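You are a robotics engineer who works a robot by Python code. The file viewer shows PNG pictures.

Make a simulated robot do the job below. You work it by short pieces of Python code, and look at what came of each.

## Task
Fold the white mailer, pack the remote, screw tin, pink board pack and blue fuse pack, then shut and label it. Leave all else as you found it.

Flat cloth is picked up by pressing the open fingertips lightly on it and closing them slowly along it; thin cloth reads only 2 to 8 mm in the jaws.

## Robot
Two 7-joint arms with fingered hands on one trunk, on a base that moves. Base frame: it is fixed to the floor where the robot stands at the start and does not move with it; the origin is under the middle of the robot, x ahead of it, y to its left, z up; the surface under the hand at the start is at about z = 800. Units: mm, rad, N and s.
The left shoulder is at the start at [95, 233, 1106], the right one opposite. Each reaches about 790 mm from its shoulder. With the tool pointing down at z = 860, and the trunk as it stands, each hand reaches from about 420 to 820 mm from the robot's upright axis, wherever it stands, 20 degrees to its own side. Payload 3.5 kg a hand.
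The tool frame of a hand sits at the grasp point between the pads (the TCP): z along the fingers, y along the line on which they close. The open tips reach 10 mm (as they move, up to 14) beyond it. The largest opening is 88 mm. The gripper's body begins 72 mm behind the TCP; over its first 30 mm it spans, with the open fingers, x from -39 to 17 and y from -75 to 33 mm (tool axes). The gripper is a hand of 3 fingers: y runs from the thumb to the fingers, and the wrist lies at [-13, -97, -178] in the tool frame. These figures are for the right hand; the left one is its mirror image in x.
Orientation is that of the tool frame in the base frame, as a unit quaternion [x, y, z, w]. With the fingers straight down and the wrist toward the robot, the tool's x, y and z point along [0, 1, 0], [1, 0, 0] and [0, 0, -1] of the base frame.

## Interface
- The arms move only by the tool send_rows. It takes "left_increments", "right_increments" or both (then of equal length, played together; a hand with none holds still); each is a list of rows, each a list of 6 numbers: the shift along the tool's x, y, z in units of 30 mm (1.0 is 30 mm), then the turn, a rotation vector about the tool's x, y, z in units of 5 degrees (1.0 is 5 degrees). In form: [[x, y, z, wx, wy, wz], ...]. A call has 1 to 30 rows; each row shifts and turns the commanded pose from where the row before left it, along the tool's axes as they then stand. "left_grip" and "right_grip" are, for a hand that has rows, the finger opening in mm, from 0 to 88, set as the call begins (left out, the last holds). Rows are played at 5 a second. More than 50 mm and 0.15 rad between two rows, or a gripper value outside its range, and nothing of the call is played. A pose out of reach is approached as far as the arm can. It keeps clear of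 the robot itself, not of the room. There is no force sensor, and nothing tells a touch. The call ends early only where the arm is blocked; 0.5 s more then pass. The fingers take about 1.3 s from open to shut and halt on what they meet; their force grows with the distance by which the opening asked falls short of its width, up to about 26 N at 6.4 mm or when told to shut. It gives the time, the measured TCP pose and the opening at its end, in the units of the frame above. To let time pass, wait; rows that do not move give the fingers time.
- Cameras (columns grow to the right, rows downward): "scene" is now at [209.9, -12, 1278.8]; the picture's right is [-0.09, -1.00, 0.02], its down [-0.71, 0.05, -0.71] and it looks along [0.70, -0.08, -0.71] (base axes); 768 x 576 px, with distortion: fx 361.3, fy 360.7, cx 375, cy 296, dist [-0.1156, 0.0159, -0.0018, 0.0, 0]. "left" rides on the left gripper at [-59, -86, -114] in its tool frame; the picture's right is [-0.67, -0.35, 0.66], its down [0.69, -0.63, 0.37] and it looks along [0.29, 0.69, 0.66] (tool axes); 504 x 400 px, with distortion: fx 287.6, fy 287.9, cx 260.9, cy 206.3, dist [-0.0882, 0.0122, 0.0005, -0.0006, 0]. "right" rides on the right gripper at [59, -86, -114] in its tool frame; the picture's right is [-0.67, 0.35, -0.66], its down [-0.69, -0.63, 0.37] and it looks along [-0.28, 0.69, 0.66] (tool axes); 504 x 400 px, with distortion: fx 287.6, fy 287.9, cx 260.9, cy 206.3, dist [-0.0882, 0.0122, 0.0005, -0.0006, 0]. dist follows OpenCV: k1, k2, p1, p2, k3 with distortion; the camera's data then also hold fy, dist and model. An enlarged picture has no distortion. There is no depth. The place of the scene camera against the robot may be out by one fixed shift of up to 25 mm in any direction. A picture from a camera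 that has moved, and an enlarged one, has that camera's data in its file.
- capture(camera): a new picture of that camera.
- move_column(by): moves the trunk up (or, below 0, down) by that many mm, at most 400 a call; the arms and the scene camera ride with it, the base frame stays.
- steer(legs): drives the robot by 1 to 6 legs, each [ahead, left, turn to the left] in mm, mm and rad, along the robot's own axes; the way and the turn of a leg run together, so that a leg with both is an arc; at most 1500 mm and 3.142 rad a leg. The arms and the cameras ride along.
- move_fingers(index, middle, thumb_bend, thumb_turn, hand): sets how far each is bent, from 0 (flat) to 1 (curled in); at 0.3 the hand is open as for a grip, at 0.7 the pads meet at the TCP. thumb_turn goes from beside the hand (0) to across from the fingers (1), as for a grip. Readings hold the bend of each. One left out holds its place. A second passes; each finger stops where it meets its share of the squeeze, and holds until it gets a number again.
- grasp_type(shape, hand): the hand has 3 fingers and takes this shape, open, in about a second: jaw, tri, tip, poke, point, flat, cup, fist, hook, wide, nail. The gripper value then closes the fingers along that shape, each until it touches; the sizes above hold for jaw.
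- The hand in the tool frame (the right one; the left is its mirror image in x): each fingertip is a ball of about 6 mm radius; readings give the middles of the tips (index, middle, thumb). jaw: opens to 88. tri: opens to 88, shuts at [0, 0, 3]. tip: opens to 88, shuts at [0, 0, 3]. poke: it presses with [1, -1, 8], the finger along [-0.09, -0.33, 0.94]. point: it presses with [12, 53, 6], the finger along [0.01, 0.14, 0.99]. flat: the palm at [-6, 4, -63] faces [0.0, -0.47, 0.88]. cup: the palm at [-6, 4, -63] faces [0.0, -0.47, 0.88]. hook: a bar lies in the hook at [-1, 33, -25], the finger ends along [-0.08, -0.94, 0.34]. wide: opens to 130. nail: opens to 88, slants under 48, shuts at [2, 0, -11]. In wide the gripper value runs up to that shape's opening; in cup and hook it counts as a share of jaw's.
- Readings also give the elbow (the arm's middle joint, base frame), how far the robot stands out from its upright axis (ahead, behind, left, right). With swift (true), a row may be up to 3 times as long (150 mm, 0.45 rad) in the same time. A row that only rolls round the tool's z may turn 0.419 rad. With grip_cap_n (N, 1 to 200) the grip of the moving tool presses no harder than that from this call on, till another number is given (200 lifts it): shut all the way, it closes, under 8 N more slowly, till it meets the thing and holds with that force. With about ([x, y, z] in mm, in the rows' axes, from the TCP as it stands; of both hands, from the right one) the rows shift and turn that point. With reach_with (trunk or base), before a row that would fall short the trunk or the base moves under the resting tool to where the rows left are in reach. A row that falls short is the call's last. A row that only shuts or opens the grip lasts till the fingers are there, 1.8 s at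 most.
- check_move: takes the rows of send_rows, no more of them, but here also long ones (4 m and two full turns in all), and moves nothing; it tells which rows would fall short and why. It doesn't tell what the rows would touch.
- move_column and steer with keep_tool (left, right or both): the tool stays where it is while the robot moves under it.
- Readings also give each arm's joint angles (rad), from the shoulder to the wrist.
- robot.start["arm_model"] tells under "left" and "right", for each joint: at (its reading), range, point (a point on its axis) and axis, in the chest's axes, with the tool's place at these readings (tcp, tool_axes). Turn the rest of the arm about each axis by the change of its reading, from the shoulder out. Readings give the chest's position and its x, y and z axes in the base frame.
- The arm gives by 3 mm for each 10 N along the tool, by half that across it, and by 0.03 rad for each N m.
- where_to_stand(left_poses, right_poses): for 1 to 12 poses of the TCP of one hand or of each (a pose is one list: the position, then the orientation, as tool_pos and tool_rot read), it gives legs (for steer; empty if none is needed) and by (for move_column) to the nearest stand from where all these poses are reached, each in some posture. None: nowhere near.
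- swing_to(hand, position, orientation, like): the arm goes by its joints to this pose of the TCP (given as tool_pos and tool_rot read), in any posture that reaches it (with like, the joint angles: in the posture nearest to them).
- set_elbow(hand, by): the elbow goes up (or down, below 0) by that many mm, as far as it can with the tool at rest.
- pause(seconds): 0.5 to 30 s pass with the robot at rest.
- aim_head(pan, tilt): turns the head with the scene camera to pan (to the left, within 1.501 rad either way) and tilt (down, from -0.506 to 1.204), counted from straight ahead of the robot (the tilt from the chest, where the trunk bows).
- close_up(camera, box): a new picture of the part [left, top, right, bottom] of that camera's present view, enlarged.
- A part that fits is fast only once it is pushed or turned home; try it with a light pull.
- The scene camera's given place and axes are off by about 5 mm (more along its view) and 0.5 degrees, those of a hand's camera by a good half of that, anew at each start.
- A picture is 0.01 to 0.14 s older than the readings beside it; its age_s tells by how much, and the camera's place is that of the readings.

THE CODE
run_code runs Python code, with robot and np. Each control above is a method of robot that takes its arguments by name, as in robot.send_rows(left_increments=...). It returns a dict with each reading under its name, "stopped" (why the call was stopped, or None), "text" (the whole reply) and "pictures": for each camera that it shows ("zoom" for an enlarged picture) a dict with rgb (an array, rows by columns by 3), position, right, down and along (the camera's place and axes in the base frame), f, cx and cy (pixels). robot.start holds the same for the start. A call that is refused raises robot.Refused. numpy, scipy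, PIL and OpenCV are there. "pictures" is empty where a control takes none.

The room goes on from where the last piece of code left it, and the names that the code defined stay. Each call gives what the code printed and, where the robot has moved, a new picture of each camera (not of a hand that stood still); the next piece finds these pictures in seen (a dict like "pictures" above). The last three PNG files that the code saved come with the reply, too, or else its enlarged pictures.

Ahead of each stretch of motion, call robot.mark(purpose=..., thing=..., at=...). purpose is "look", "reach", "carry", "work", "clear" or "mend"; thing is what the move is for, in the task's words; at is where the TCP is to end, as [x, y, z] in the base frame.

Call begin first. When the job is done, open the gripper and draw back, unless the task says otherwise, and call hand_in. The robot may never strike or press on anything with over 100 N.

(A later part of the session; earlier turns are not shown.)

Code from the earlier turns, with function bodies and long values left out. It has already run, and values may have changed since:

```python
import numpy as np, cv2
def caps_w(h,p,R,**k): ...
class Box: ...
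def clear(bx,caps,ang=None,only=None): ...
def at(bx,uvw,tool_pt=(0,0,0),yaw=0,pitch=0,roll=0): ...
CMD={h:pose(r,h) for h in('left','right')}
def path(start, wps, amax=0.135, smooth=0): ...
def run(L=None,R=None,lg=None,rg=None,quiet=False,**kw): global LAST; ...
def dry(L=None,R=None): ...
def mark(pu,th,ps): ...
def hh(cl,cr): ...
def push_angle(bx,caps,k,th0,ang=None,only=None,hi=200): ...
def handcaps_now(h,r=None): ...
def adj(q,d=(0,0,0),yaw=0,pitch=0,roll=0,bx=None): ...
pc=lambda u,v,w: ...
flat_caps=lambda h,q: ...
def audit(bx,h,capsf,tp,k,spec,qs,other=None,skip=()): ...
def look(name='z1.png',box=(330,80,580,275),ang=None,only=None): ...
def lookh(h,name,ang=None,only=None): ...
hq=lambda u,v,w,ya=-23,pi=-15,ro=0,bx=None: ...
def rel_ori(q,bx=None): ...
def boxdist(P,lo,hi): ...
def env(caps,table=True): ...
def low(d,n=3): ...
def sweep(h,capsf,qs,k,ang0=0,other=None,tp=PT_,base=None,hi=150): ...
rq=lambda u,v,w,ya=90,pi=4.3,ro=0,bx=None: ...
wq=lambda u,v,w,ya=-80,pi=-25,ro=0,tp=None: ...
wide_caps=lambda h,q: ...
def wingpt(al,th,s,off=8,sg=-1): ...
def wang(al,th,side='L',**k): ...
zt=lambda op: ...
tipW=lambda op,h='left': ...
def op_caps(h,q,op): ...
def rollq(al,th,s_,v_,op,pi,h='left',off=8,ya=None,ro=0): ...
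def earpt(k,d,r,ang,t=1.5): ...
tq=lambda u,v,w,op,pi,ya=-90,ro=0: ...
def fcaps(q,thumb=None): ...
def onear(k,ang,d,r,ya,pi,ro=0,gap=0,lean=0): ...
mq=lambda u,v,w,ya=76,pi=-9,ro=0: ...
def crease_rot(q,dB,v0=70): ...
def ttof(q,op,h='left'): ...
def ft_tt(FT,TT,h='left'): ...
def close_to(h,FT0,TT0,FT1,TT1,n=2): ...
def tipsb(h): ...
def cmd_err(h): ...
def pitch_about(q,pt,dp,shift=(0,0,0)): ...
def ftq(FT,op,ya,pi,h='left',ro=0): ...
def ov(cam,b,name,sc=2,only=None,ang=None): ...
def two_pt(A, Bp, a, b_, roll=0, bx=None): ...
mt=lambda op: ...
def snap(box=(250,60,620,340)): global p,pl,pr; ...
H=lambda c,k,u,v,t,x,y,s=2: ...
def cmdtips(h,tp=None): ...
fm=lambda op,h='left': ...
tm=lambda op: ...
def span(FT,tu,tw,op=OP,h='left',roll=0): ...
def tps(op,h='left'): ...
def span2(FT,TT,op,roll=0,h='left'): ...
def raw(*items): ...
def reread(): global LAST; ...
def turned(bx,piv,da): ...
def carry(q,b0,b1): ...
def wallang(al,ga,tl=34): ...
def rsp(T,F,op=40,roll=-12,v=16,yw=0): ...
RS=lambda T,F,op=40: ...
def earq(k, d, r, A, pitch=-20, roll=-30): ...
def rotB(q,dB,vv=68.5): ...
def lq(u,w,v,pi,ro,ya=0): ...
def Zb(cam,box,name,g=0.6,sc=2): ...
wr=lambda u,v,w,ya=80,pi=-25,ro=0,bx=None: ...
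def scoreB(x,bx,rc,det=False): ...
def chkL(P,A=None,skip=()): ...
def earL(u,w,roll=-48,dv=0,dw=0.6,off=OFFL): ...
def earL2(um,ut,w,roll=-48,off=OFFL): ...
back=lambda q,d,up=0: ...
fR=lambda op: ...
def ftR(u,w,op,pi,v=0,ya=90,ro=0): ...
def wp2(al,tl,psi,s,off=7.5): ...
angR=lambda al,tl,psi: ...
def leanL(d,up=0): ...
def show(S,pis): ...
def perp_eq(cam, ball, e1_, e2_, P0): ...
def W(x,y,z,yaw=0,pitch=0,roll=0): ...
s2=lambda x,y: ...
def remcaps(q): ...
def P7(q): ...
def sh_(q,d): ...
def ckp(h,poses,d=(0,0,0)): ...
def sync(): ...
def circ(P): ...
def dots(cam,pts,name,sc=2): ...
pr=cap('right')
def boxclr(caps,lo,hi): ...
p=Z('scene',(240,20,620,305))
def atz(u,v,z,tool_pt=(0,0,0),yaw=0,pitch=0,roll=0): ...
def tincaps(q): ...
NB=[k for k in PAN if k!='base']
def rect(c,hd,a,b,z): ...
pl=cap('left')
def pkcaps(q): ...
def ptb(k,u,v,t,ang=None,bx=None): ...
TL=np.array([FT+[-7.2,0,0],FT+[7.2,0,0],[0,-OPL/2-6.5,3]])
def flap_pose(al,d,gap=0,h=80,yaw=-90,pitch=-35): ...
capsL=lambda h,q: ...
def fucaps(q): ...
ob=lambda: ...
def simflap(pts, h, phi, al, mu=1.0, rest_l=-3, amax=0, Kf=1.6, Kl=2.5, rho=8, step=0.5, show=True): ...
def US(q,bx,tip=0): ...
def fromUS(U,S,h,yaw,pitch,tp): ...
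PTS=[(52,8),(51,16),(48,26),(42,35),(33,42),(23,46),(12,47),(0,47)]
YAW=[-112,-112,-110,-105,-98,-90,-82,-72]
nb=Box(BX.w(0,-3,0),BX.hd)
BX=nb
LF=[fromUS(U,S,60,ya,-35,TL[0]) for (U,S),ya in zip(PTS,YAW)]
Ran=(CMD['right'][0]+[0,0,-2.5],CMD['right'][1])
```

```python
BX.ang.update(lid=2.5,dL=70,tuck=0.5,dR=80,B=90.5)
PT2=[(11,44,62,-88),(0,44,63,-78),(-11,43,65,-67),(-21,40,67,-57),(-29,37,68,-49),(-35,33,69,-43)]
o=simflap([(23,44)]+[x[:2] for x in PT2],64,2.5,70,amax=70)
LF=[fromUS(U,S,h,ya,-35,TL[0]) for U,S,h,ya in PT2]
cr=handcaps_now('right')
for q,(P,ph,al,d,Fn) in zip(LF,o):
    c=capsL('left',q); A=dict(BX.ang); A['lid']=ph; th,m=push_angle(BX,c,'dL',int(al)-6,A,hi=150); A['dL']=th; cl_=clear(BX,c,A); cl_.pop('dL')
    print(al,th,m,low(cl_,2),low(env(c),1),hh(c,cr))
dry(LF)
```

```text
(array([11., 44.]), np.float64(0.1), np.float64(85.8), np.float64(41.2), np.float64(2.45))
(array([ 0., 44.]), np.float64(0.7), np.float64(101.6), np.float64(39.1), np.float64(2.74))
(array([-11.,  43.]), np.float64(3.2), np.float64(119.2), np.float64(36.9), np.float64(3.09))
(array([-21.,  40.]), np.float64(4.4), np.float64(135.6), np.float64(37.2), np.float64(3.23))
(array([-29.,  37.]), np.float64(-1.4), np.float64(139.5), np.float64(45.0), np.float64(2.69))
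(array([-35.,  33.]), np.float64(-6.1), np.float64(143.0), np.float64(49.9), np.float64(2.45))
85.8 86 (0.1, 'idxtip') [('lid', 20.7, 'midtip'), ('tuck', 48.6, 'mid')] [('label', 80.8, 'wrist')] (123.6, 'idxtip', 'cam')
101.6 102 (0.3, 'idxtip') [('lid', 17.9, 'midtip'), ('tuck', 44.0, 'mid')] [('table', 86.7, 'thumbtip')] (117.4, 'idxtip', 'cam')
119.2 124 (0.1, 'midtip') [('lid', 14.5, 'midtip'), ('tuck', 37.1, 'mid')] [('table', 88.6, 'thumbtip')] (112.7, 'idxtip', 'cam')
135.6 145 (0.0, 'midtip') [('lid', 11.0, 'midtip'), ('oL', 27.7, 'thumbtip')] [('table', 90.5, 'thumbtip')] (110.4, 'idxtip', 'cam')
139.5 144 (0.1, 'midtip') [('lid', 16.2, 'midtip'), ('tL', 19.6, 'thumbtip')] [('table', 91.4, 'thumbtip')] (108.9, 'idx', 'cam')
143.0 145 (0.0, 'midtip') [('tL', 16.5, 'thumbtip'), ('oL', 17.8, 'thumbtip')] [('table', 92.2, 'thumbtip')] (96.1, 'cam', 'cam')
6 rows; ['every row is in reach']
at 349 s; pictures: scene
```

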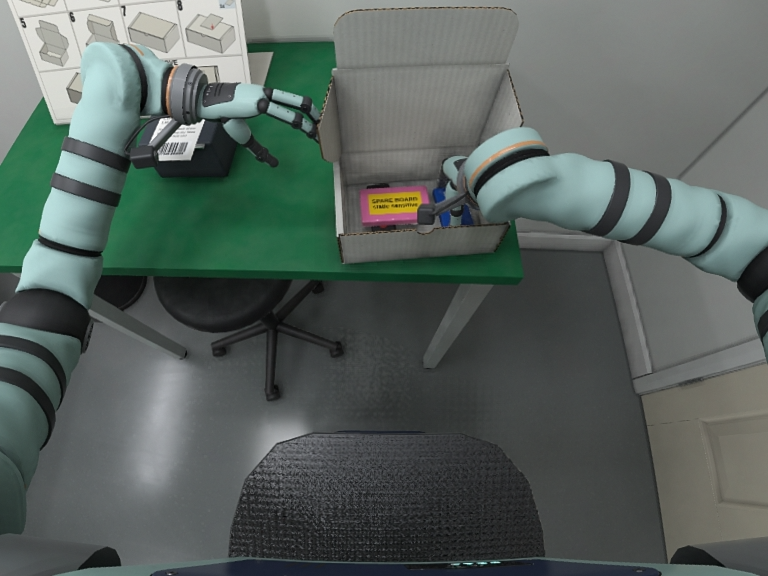

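```python
mark('work','left dust flap of the mailer',LF[4])
run(path(CMD['left'],[(q,10) for q in LF[:5]])); snap((240,20,620,305)); A=dict(BX.ang); A['dL']=140; ov(p,BX,'z1.png',2,ang=A)
```

```text
left uvw [-99.2  14.9 121.5] err [-0.6 -1.4  2. ] rot(deg) [ 0.  -0.4  0.2] open 69.1 [0.39, 0.39, 0.39, 0.98] tips [[-5.5, 39.4, 4.1], [9.6, 39.6, 3.0], [0.1, -40.8, 2.6]]
right uvw [52.3  8.   6.7] err [-2.4 -0.2  7.7] rot(deg) [ 1.2 -0.3 -0.2] open 78.6 [0.35, 0.34, 0.35, 0.97] tips [[5.4, 40.0, 5.7], [-8.5, 46.7, 3.6], [-0.1, -47.4, 2.5]]
t 350.5 stopped None chest [37.6, -546.1, 1093.1]
at 350 s; pictures: scene, left, z2.png, z3.png, z1.png
```

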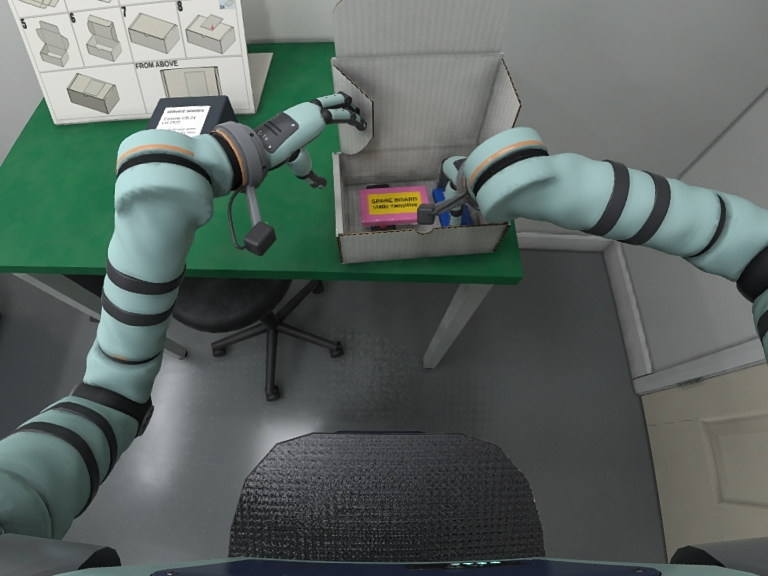

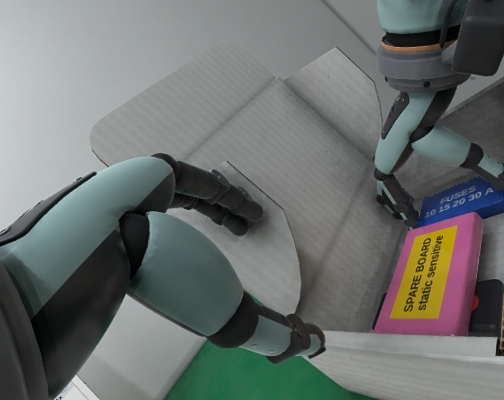

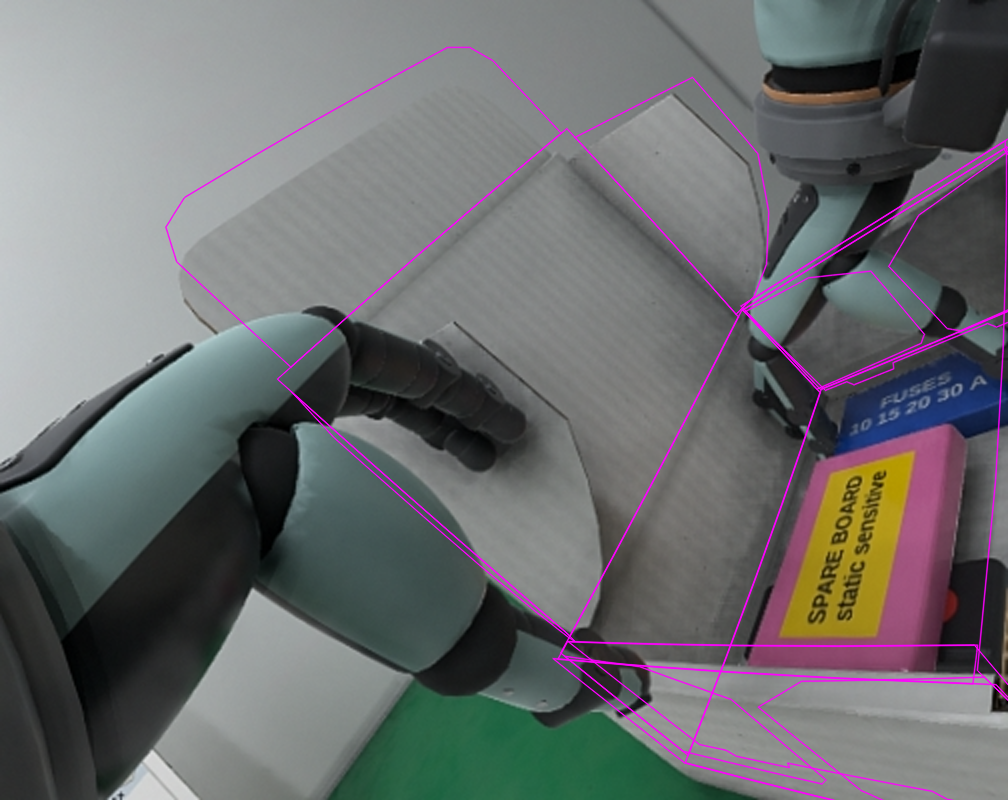

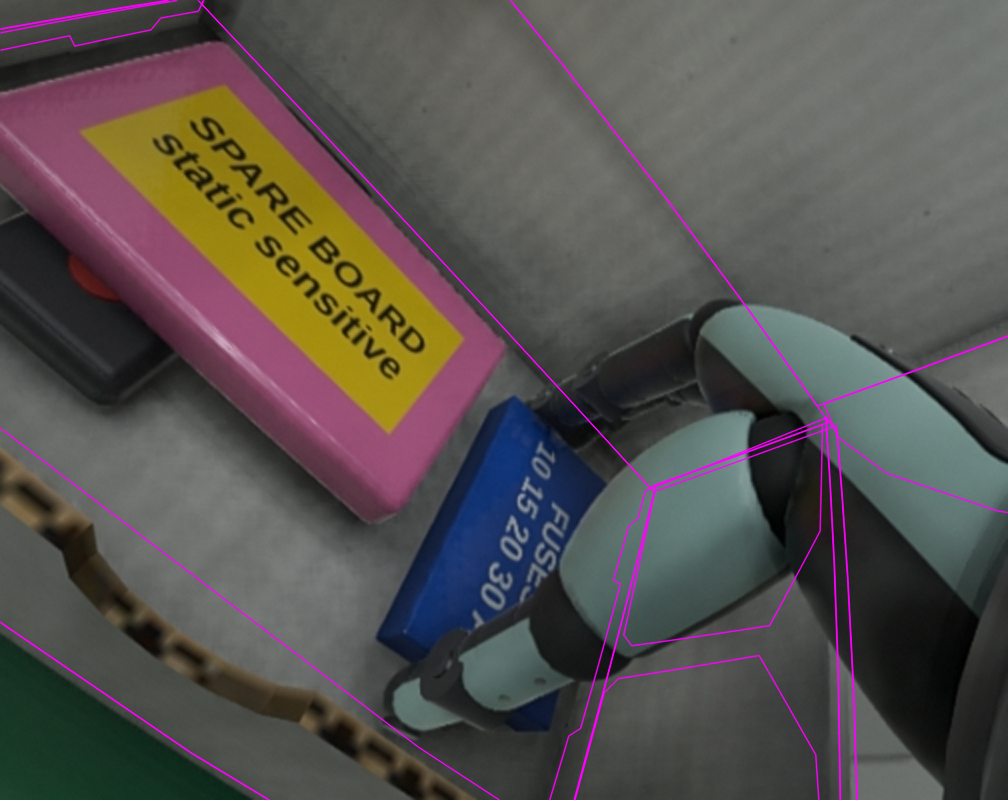

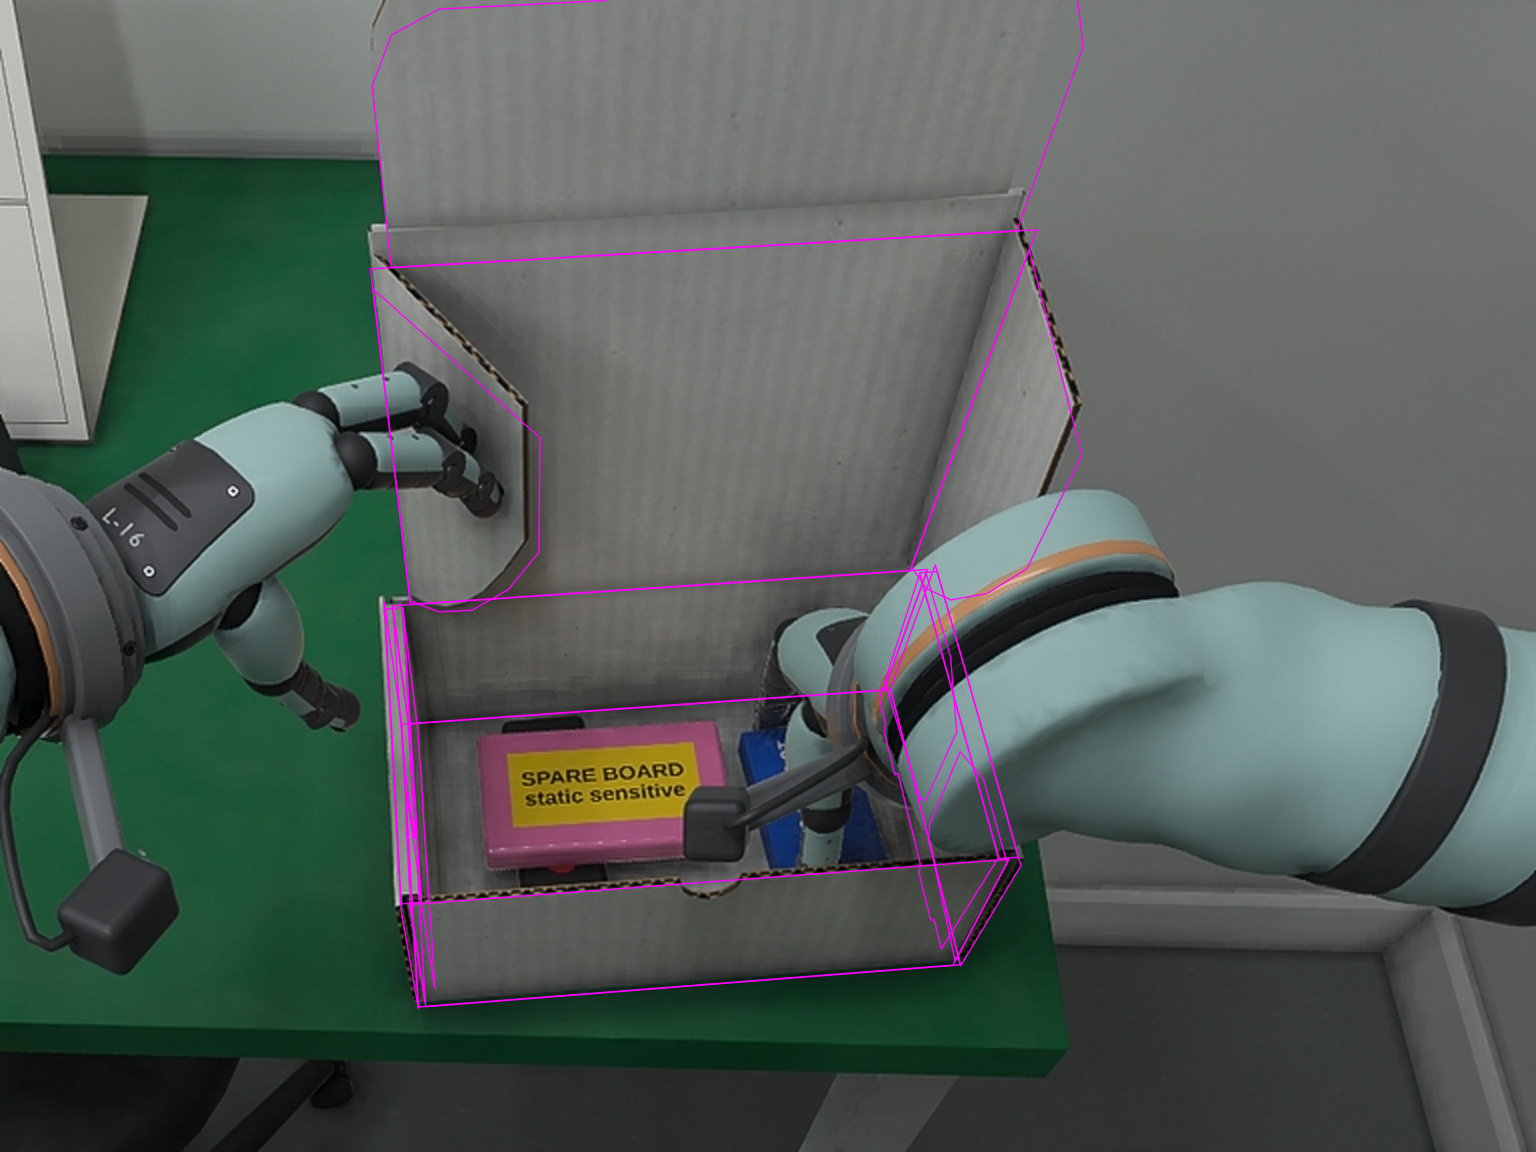

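```python
OPR=56; FR=np.array([-2.2,OPR/2+5.8,4.3]); TR=np.array([FR+[7,0,0],FR+[-7,0,0],[0,-OPR/2-6.5,3]])
capsR=lambda q:caps_w('right',*q,tips=TR)
def ang(**k): A=dict(BX.ang); A.update(k); return A
BX.ang.update(dL=76,lid=-3)
def sup(S=0,u=-12,h=104,yaw=-28,pitch=-48,lid=-2): return at(BX,ptb('lid',u,138+h,3+6.3+S,ang(lid=lid)),TL[1],yaw,pitch)
def tuck_pose(th,d,gap=0,u=22,yaw=0,pitch=0,lid=-2): return at(BX,ptb('tuck',u,272+d,-6.2-gap,ang(lid=lid,tuck=th)),FR,yaw,pitch)
TP=[(0,55),(12,53),(25,50.5),(40,47.5),(55,45),(70,43),(85,41),(100,39),(115,37.5),(128,36.5)]
for th,d in TP:
    pi=-th*0.15
    q=tuck_pose(th,d,pitch=pi); c=capsR(q); A=ang(lid=-2,tuck=th); cl=capsL('left',sup())
    print(th,BX.b(q[0]),low(clear(BX,c,A),3),'| L',low(clear(BX,cl,A),3),hh(cl,c))
print(ckp('right',[at(BX,(50,-5,110)),at(BX,(25,0,290)),tuck_pose(0,55,8),tuck_pose(60,45,pitch=-9),tuck_pose(128,36,pitch=-19)]))
print(ckp('left',[sup()]))
```

```text
0 [ 19.8  48.3 262.5] [('tuck', -0.3, 'midtip'), ('lid', 48.8, 'midtip'), ('dR', 84.8, 'midtip')] | L [('lid', -0.2, 'midtip'), ('tuck', 16.2, 'mid'), ('dL', 49.6, 'palm')] (53.9, 'idx', 'thumbtip')
12 [ 19.8  36.9 260.2] [('tuck', -0.3, 'idxtip'), ('lid', 47.0, 'idxtip'), ('dR', 83.5, 'midtip')] | L [('lid', -0.2, 'midtip'), ('tuck', 16.1, 'mid'), ('dL', 49.6, 'palm')] (52.5, 'idx', 'thumbtip')
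25 [ 19.8  25.8 254.9] [('tuck', -0.3, 'idxtip'), ('lid', 44.2, 'midtip'), ('dR', 81.7, 'midtip')] | L [('lid', -0.2, 'midtip'), ('tuck', 16.0, 'mid'), ('dL', 49.6, 'palm')] (49.2, 'palm', 'thumbtip')
40 [ 19.8  15.3 246.2] [('tuck', -0.3, 'idxtip'), ('lid', 40.9, 'idxtip'), ('dR', 79.5, 'midtip')] | L [('lid', -0.2, 'midtip'), ('tuck', 14.3, 'mid'), ('dL', 49.6, 'palm')] (40.0, 'idx', 'idxtip')
55 [ 19.8   7.3 235.8] [('tuck', -0.3, 'idxtip'), ('lid', 38.1, 'midtip'), ('dR', 77.2, 'midtip')] | L [('lid', -0.2, 'midtip'), ('tuck', 9.9, 'mid'), ('dL', 49.6, 'palm')] (31.2, 'idx', 'idxtip')
70 [ 19.8   1.7 224.4] [('tuck', -0.3, 'midtip'), ('lid', 35.9, 'idxtip'), ('dR', 74.3, 'midtip')] | L [('lid', -0.2, 'midtip'), ('tuck', 4.1, 'mid'), ('dL', 49.6, 'palm')] (23.3, 'idx', 'idxtip')
85 [ 19.8  -0.9 212.5] [('tuck', -0.3, 'midtip'), ('lid', 33.8, 'idxtip'), ('dR', 71.2, 'midtip')] | L [('tuck', -8.0, 'mid'), ('lid', -0.2, 'midtip'), ('dL', 49.6, 'palm')] (16.8, 'idx', 'idxtip')
100 [ 19.8  -0.6 200.7] [('tuck', -0.3, 'idxtip'), ('lid', 31.8, 'idxtip'), ('dR', 68.5, 'midtip')] | L [('tuck', -8.0, 'idx'), ('lid', -0.2, 'midtip'), ('dL', 49.6, 'palm')] (12.7, 'idx', 'idxtip')
115 [ 19.8   1.9 189.6] [('tuck', -0.3, 'idxtip'), ('lid', 29.2, 'idxtip'), ('dR', 66.6, 'midtip')] | L [('tuck', -7.0, 'idx'), ('lid', -0.2, 'midtip'), ('dL', 49.6, 'palm')] (10.8, 'idx', 'idxtip')
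128 [ 19.8   5.7 180.9] [('tuck', -0.3, 'idxtip'), ('lid', 25.5, 'idxtip'), ('dR', 65.1, 'mid')] | L [('tuck', -7.0, 'idx'), ('lid', -0.2, 'midtip'), ('dL', 49.6, 'palm')] (8.5, 'idx', 'idxtip')
every row is in reach
every row is in reach
at 350 s; pictures: scene
```

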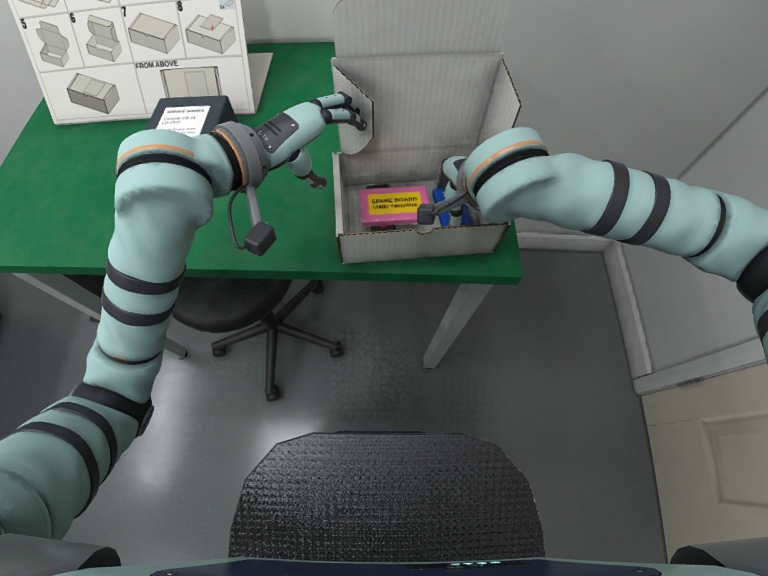

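```python
def sup(S=0,u=-12,h=98,yaw=-28,pitch=-48,lid=-2): return at(BX,ptb('lid',u,138+h,3+6.3+S,ang(lid=lid)),TL[1],yaw,pitch)
La=path(CMD['left'],[(fromUS(-37,34,69,-43,-35,TL[0]),9)])+path(fromUS(-37,34,69,-43,-35,TL[0]),[(fromUS(-34,52,72,-45,-36,TL[0]),12),(fromUS(-38,78,78,-40,-38,TL[0]),14)])
nA=len(La)
R0=CMD['right']; Rtop=at(BX,(22,92,292),FR)
Rp=[R0]*nA+path(R0,[(adj(R0,(0,-3,28)),12),(adj(R0,(2,-12,100)),32),(at(BX,(45,-8,220),yaw=0),42),(at(BX,(28,25,295),FR),38),(Rtop,30)],smooth=1)
Lb=path(La[-1],[(sup(45,-35,94,-32,-44),14),(sup(6),14)],smooth=1)
Lp=La+[La[-1]]*(len(Rp)-nA-len(Lb))+Lb
print(len(La),len(Lb),len(Rp))
for i,(ql,qr) in enumerate(zip(Lp,Rp)):
    cl=capsL('left',ql); cr=caps_w('right',*qr,tips=tps(87,'right'))
    print(i,low(clear(BX,cl),2),'|',BX.b(qr[0]),low(clear(BX,cr,only=NB),2),hh(cl,cr))
dry(Lp,Rp)
```

```text
6 7 18
0 [('dL', -4.8, 'mid'), ('lid', 17.1, 'midtip')] | [54.7  8.3 -1. ] [('B', 3.5, 'mid'), ('F', 16.1, 'thumb')] (104.9, 'thumb', 'cam')
1 [('dL', -0.8, 'mid'), ('lid', 16.2, 'midtip')] | [54.7  8.3 -1. ] [('B', 3.5, 'mid'), ('F', 16.1, 'thumb')] (98.5, 'thumb', 'cam')
2 [('dL', 2.2, 'mid'), ('tL', 18.2, 'thumbtip')] | [54.7  8.3 -1. ] [('B', 3.5, 'mid'), ('F', 16.1, 'thumb')] (95.4, 'thumb', 'cam')
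3 [('dL', 8.0, 'mid'), ('tL', 19.9, 'thumbtip')] | [54.7  8.3 -1. ] [('B', 3.5, 'mid'), ('F', 16.1, 'thumb')] (89.9, 'thumb', 'cam')
4 [('dL', 18.0, 'mid'), ('tL', 21.6, 'thumbtip')] | [54.7  8.3 -1. ] [('B', 3.5, 'mid'), ('F', 16.1, 'thumb')] (80.7, 'thumb', 'cam')
5 [('tL', 23.7, 'thumbtip'), ('oL', 25.2, 'thumbtip')] | [54.7  8.3 -1. ] [('B', 3.5, 'mid'), ('F', 16.1, 'thumb')] (72.3, 'thumb', 'cam')
6 [('tL', 23.7, 'thumbtip'), ('oL', 25.2, 'thumbtip')] | [54.7  7.  10.8] [('B', 4.7, 'mid'), ('F', 14.3, 'thumb')] (72.3, 'idxtip', 'cam')
7 [('tL', 23.7, 'thumbtip'), ('oL', 25.2, 'thumbtip')] | [54.8  5.3 25.7] [('B', 6.3, 'mid'), ('lid', 10.0, 'mid')] (70.8, 'idx', 'cam')
8 [('tL', 23.7, 'thumbtip'), ('oL', 25.2, 'thumbtip')] | [55.3  2.5 48.7] [('F', 8.3, 'thumb'), ('B', 9.5, 'mid')] (69.3, 'idx', 'cam')
9 [('tL', 23.7, 'thumbtip'), ('oL', 25.2, 'thumbtip')] | [55.7 -0.9 79.3] [('F', 11.8, 'thumbtip'), ('lid', 13.6, 'midtip')] (67.1, 'palm', 'cam')
10 [('tL', 23.7, 'thumbtip'), ('oL', 25.2, 'thumbtip')] | [ 54.5  -3.8 115. ] [('lid', 18.0, 'midtip'), ('dR', 26.2, 'palm')] (72.0, 'palm', 'cam')
11 [('tL', 27.3, 'thumbtip'), ('iL', 28.4, 'thumbtip')] | [ 51.3  -5.7 154.8] [('lid', 21.6, 'midtip'), ('tuck', 26.9, 'mid')] (80.1, 'palm', 'cam')
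12 [('tL', 35.3, 'thumbtip'), ('iL', 35.7, 'thumbtip')] | [ 46.8  -7.  195.7] [('lid', 24.8, 'midtip'), ('tuck', 24.9, 'mid')] (82.1, 'idxtip', 'idxtip')
13 [('F', 41.7, 'thumb'), ('tL', 44.7, 'thumb')] | [ 40.5  -8.  235. ] [('tuck', 27.2, 'mid'), ('lid', 37.8, 'midtip')] (84.9, 'idx', 'idxtip')
14 [('lid', 39.4, 'midtip'), ('F', 47.1, 'thumb')] | [ 32.7  -6.6 269.8] [('tuck', 27.0, 'midtip'), ('lid', 65.4, 'midtip')] (91.2, 'idx', 'idxtip')
15 [('lid', 29.2, 'midtip'), ('tuck', 44.6, 'mid')] | [ 26.3   4.5 292. ] [('tuck', 25.6, 'midtip'), ('lid', 82.7, 'midtip')] (98.5, 'palm', 'thumbtip')
16 [('lid', 18.4, 'midtip'), ('tuck', 35.4, 'mid')] | [ 22.5  28.6 297.6] [('tuck', 22.2, 'idxtip'), ('lid', 86.1, 'idxtip')] (95.8, 'palm', 'thumbtip')
17 [('lid', 7.5, 'midtip'), ('tuck', 26.5, 'mid')] | [ 19.8  58.2 296.3] [('tuck', 32.9, 'idxtip'), ('lid', 89.8, 'idxtip')] (90.4, 'idx', 'thumbtip')
18 rows; ['every row is in reach']
at 350 s; pictures: scene
```

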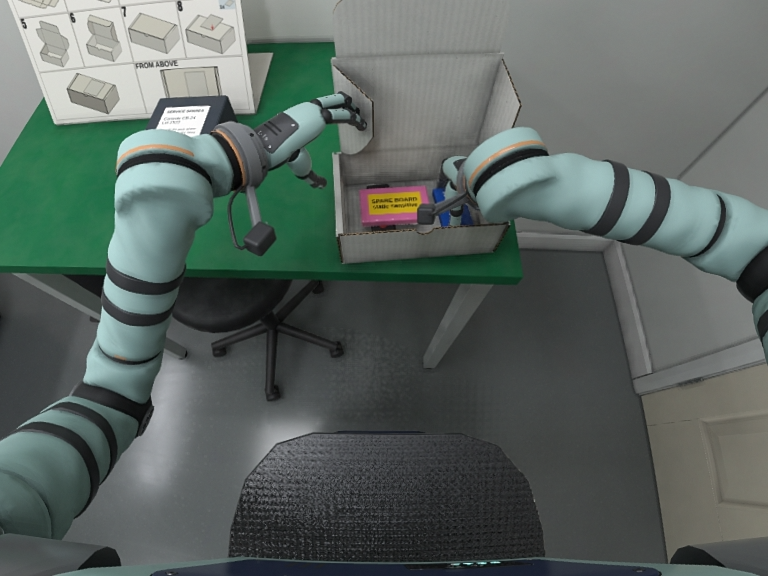

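```python
Rp=[R0]*nA+path(R0,[(adj(R0,(0,0,22)),11),(adj(R0,(0,-5,45)),22),(adj(R0,(2,-11,100)),32),(at(BX,(45,-8,220),yaw=0),42),(at(BX,(28,25,295),FR),38),(Rtop,30)],smooth=1)
Lp=La+[La[-1]]*(len(Rp)-nA-len(Lb))+Lb
mark('reach','tuck flap of the mailer',tuck_pose(0,55,6))
run(Lp,Rp); snap((240,0,620,285))
```

```text
left uvw [-18.5  28.  140.4] err [-0.9  0.3 -0.6] rot(deg) [ 0.2 -0.1 -0.2] open 69.0 [0.39, 0.39, 0.39, 0.98] tips [[-5.5, 39.4, 4.1], [9.6, 39.6, 3.0], [0.1, -40.8, 2.6]]
right uvw [ 18.9  58.3 296.8] err [-0.9  0.1  0.5] rot(deg) [ 0.1 -0.2  0. ] open 81.5 [0.33, 0.31, 0.34, 0.97] tips [[5.5, 44.0, 4.6], [-9.7, 49.1, 2.8], [-0.1, -50.4, 0.8]]
t 355.5 stopped None chest [41.0, -546.5, 1093.8]
at 356 s; pictures: scene, right, left, z1.png, z2.png, z3.png
```

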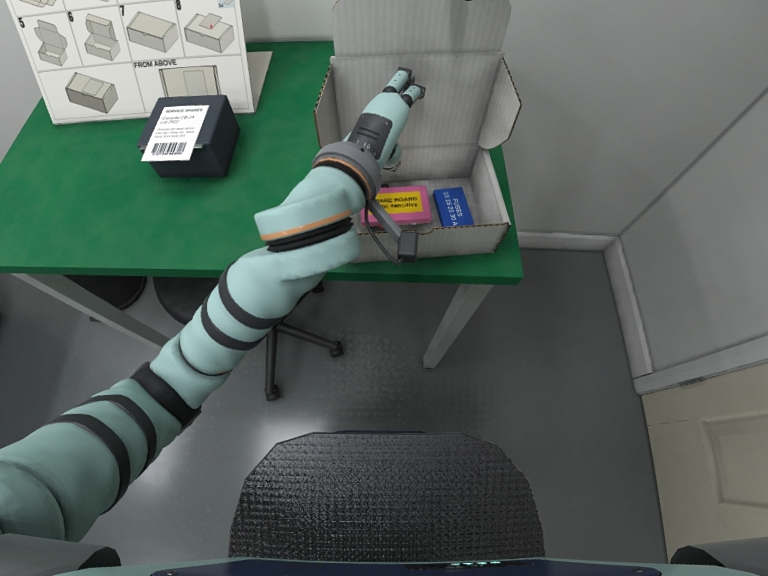

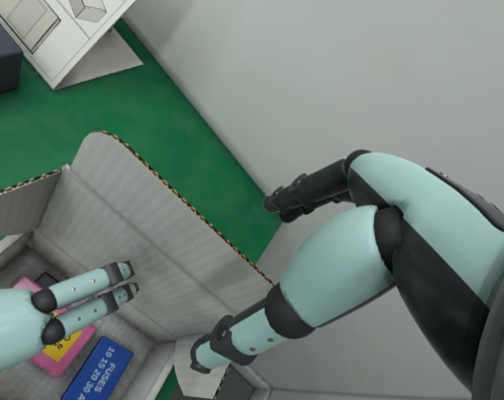

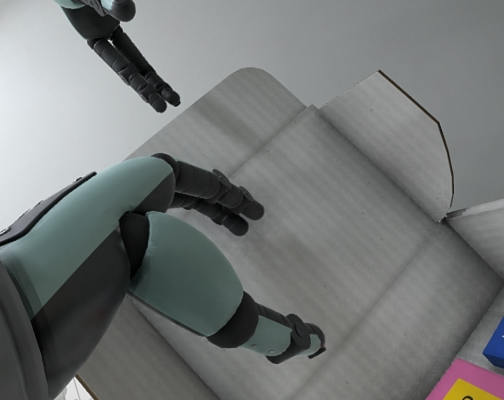

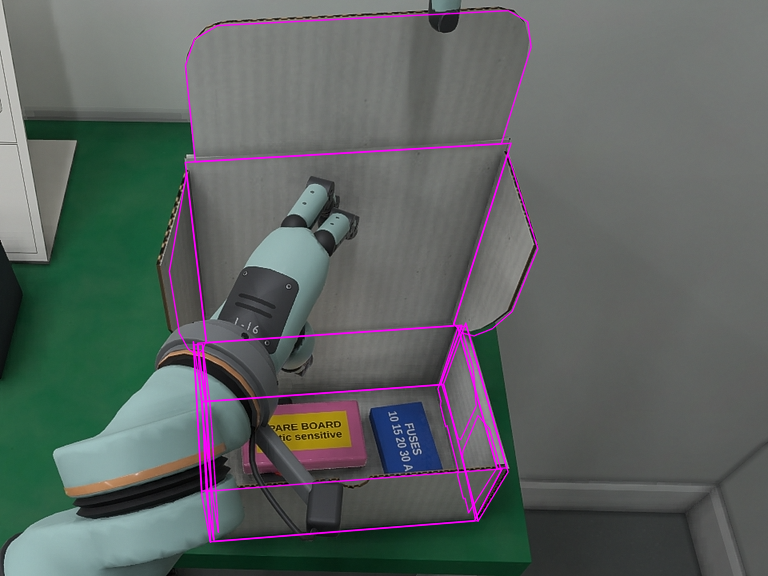

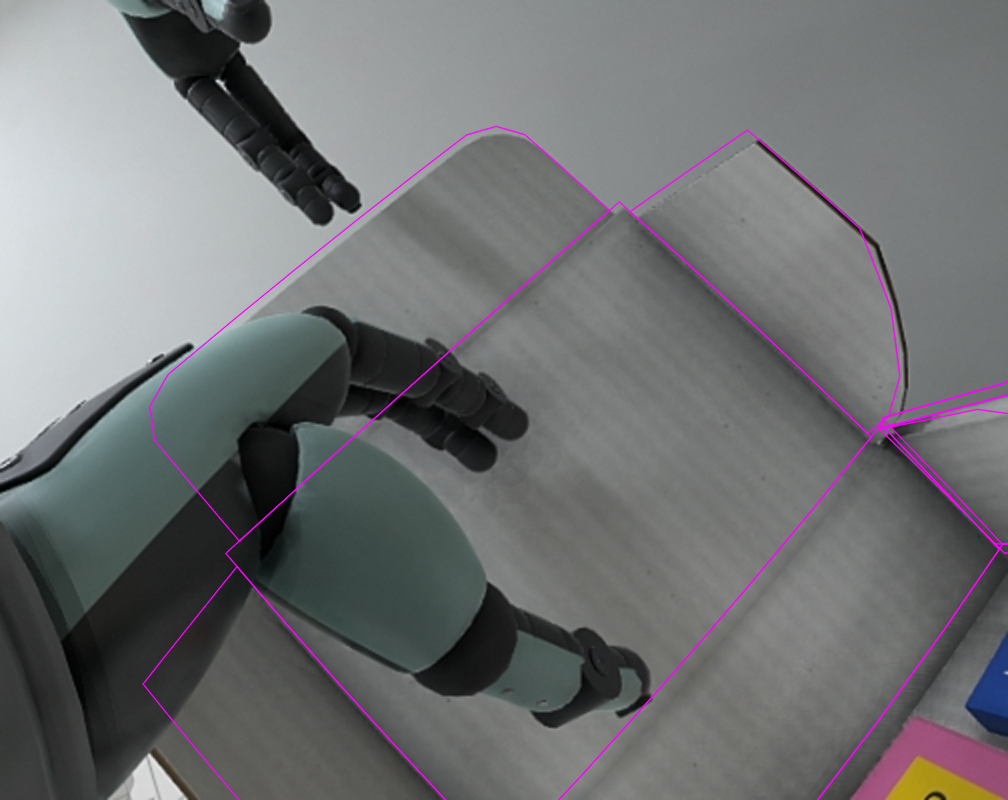

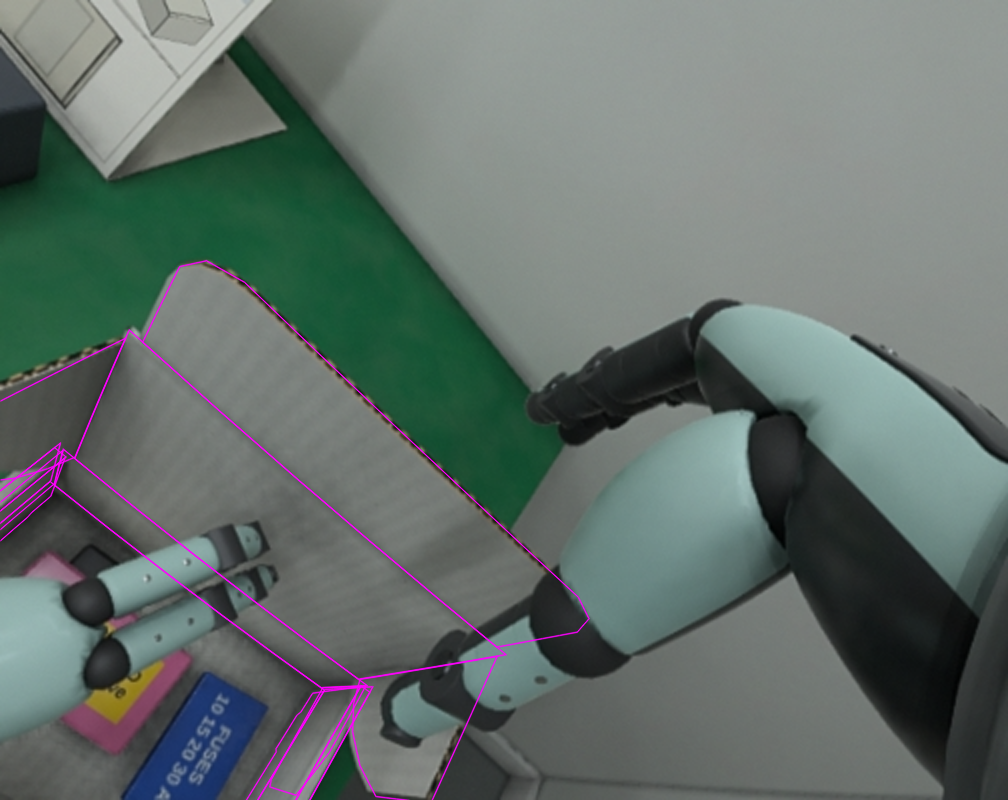

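```python
nb=Box(BX.o+[0,0,-1.5],BX.hd); nb.ang=dict(BX.ang); BX=nb; BX.ang['dL']=70
Ra=path(CMD['right'],[(tuck_pose(0,70,10,lid=-3),14),(tuck_pose(0,55,5,lid=-3),10)],smooth=1)
Rb=path(Ra[-1],[(tuck_pose(th,d,pitch=-th*0.15,lid=-1),9) for th,d in TP[:5]])
Lp=path(CMD['left'],[(sup(0,lid=-1),3)])
mark('work','tuck flap of the mailer',Rb[-1])
run(Lp,Ra+Rb,rg=OPR); BX.ang.update(lid=-1,tuck=55); snap((240,0,620,285))
```

```text
left uvw [-17.3  31.  139.7] err [ 0.3 -0.9 -1. ] rot(deg) [ 0.4 -0.1 -0.3] open 67.4 [0.39, 0.41, 0.39, 0.98] tips [[-5.5, 39.4, 4.1], [9.0, 36.7, 3.1], [0.1, -40.8, 2.6]]
right uvw [ 18.6   3.8 238.6] err [-1.2 -0.5  3.3] rot(deg) [ 0.6 -0.1 -0.1] open 56.1 [0.44, 0.44, 0.45, 0.99] tips [[5.1, 35.6, 3.8], [-9.4, 35.1, 4.0], [0.0, -34.2, 2.5]]
t 358.2 stopped None chest [38.0, -548.2, 1094.2]
at 359 s; pictures: scene, right, left, z1.png, z2.png, z3.png
```

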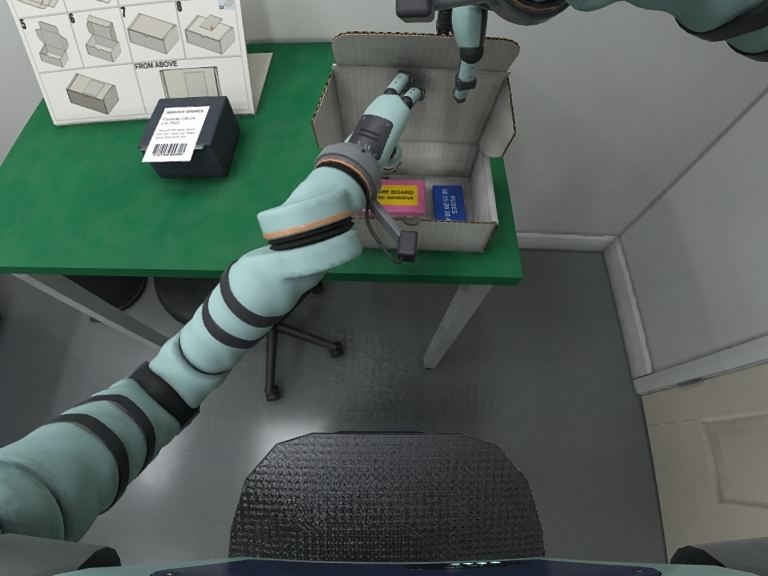

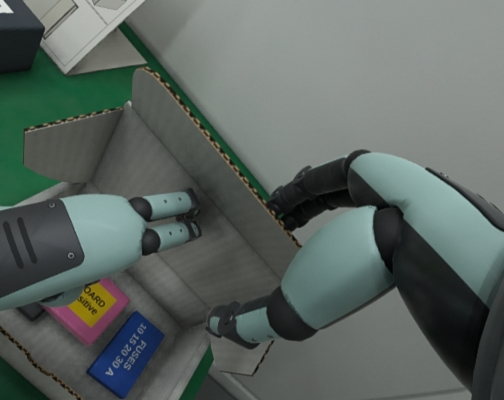

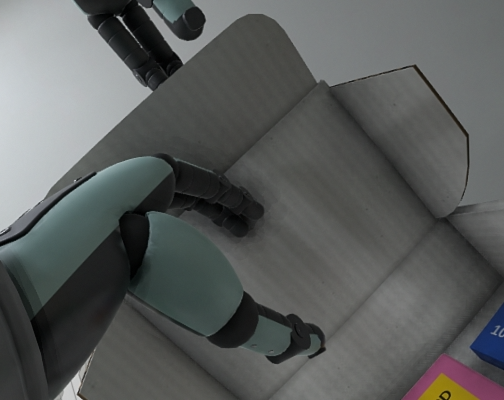

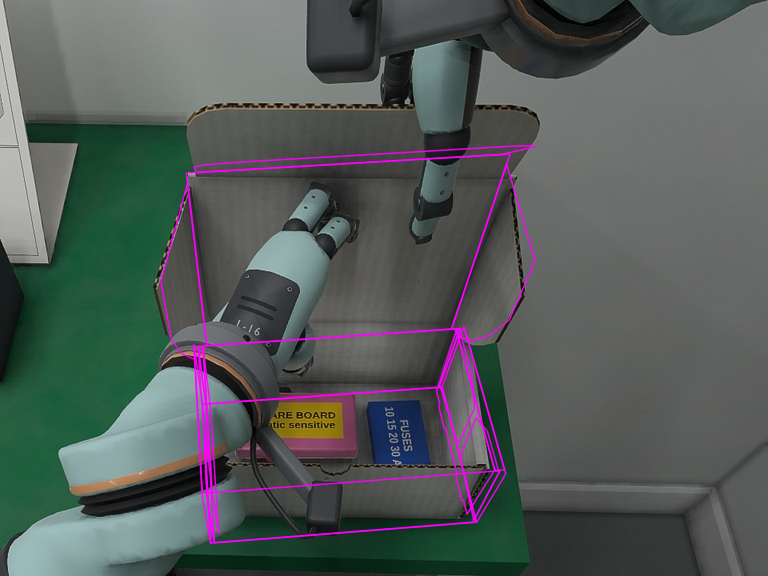

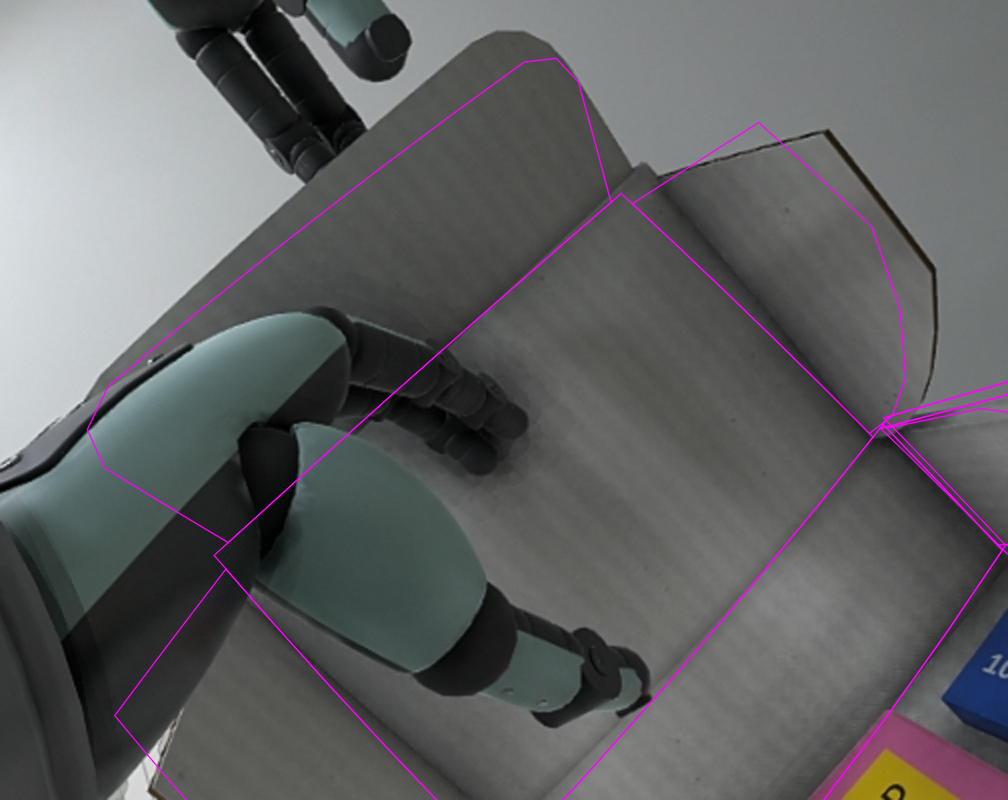

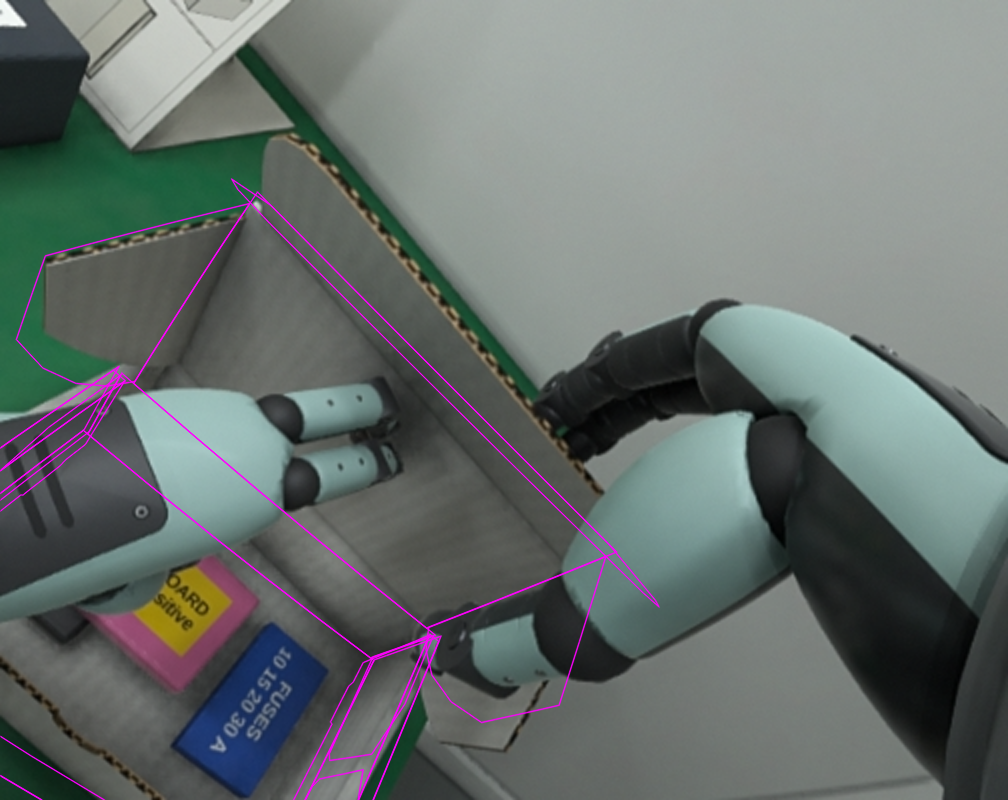

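```python
raw((p,2),(pr,2),(pl,2))
```

```text
at 359 s; pictures: z1.png, z2.png, z3.png
```

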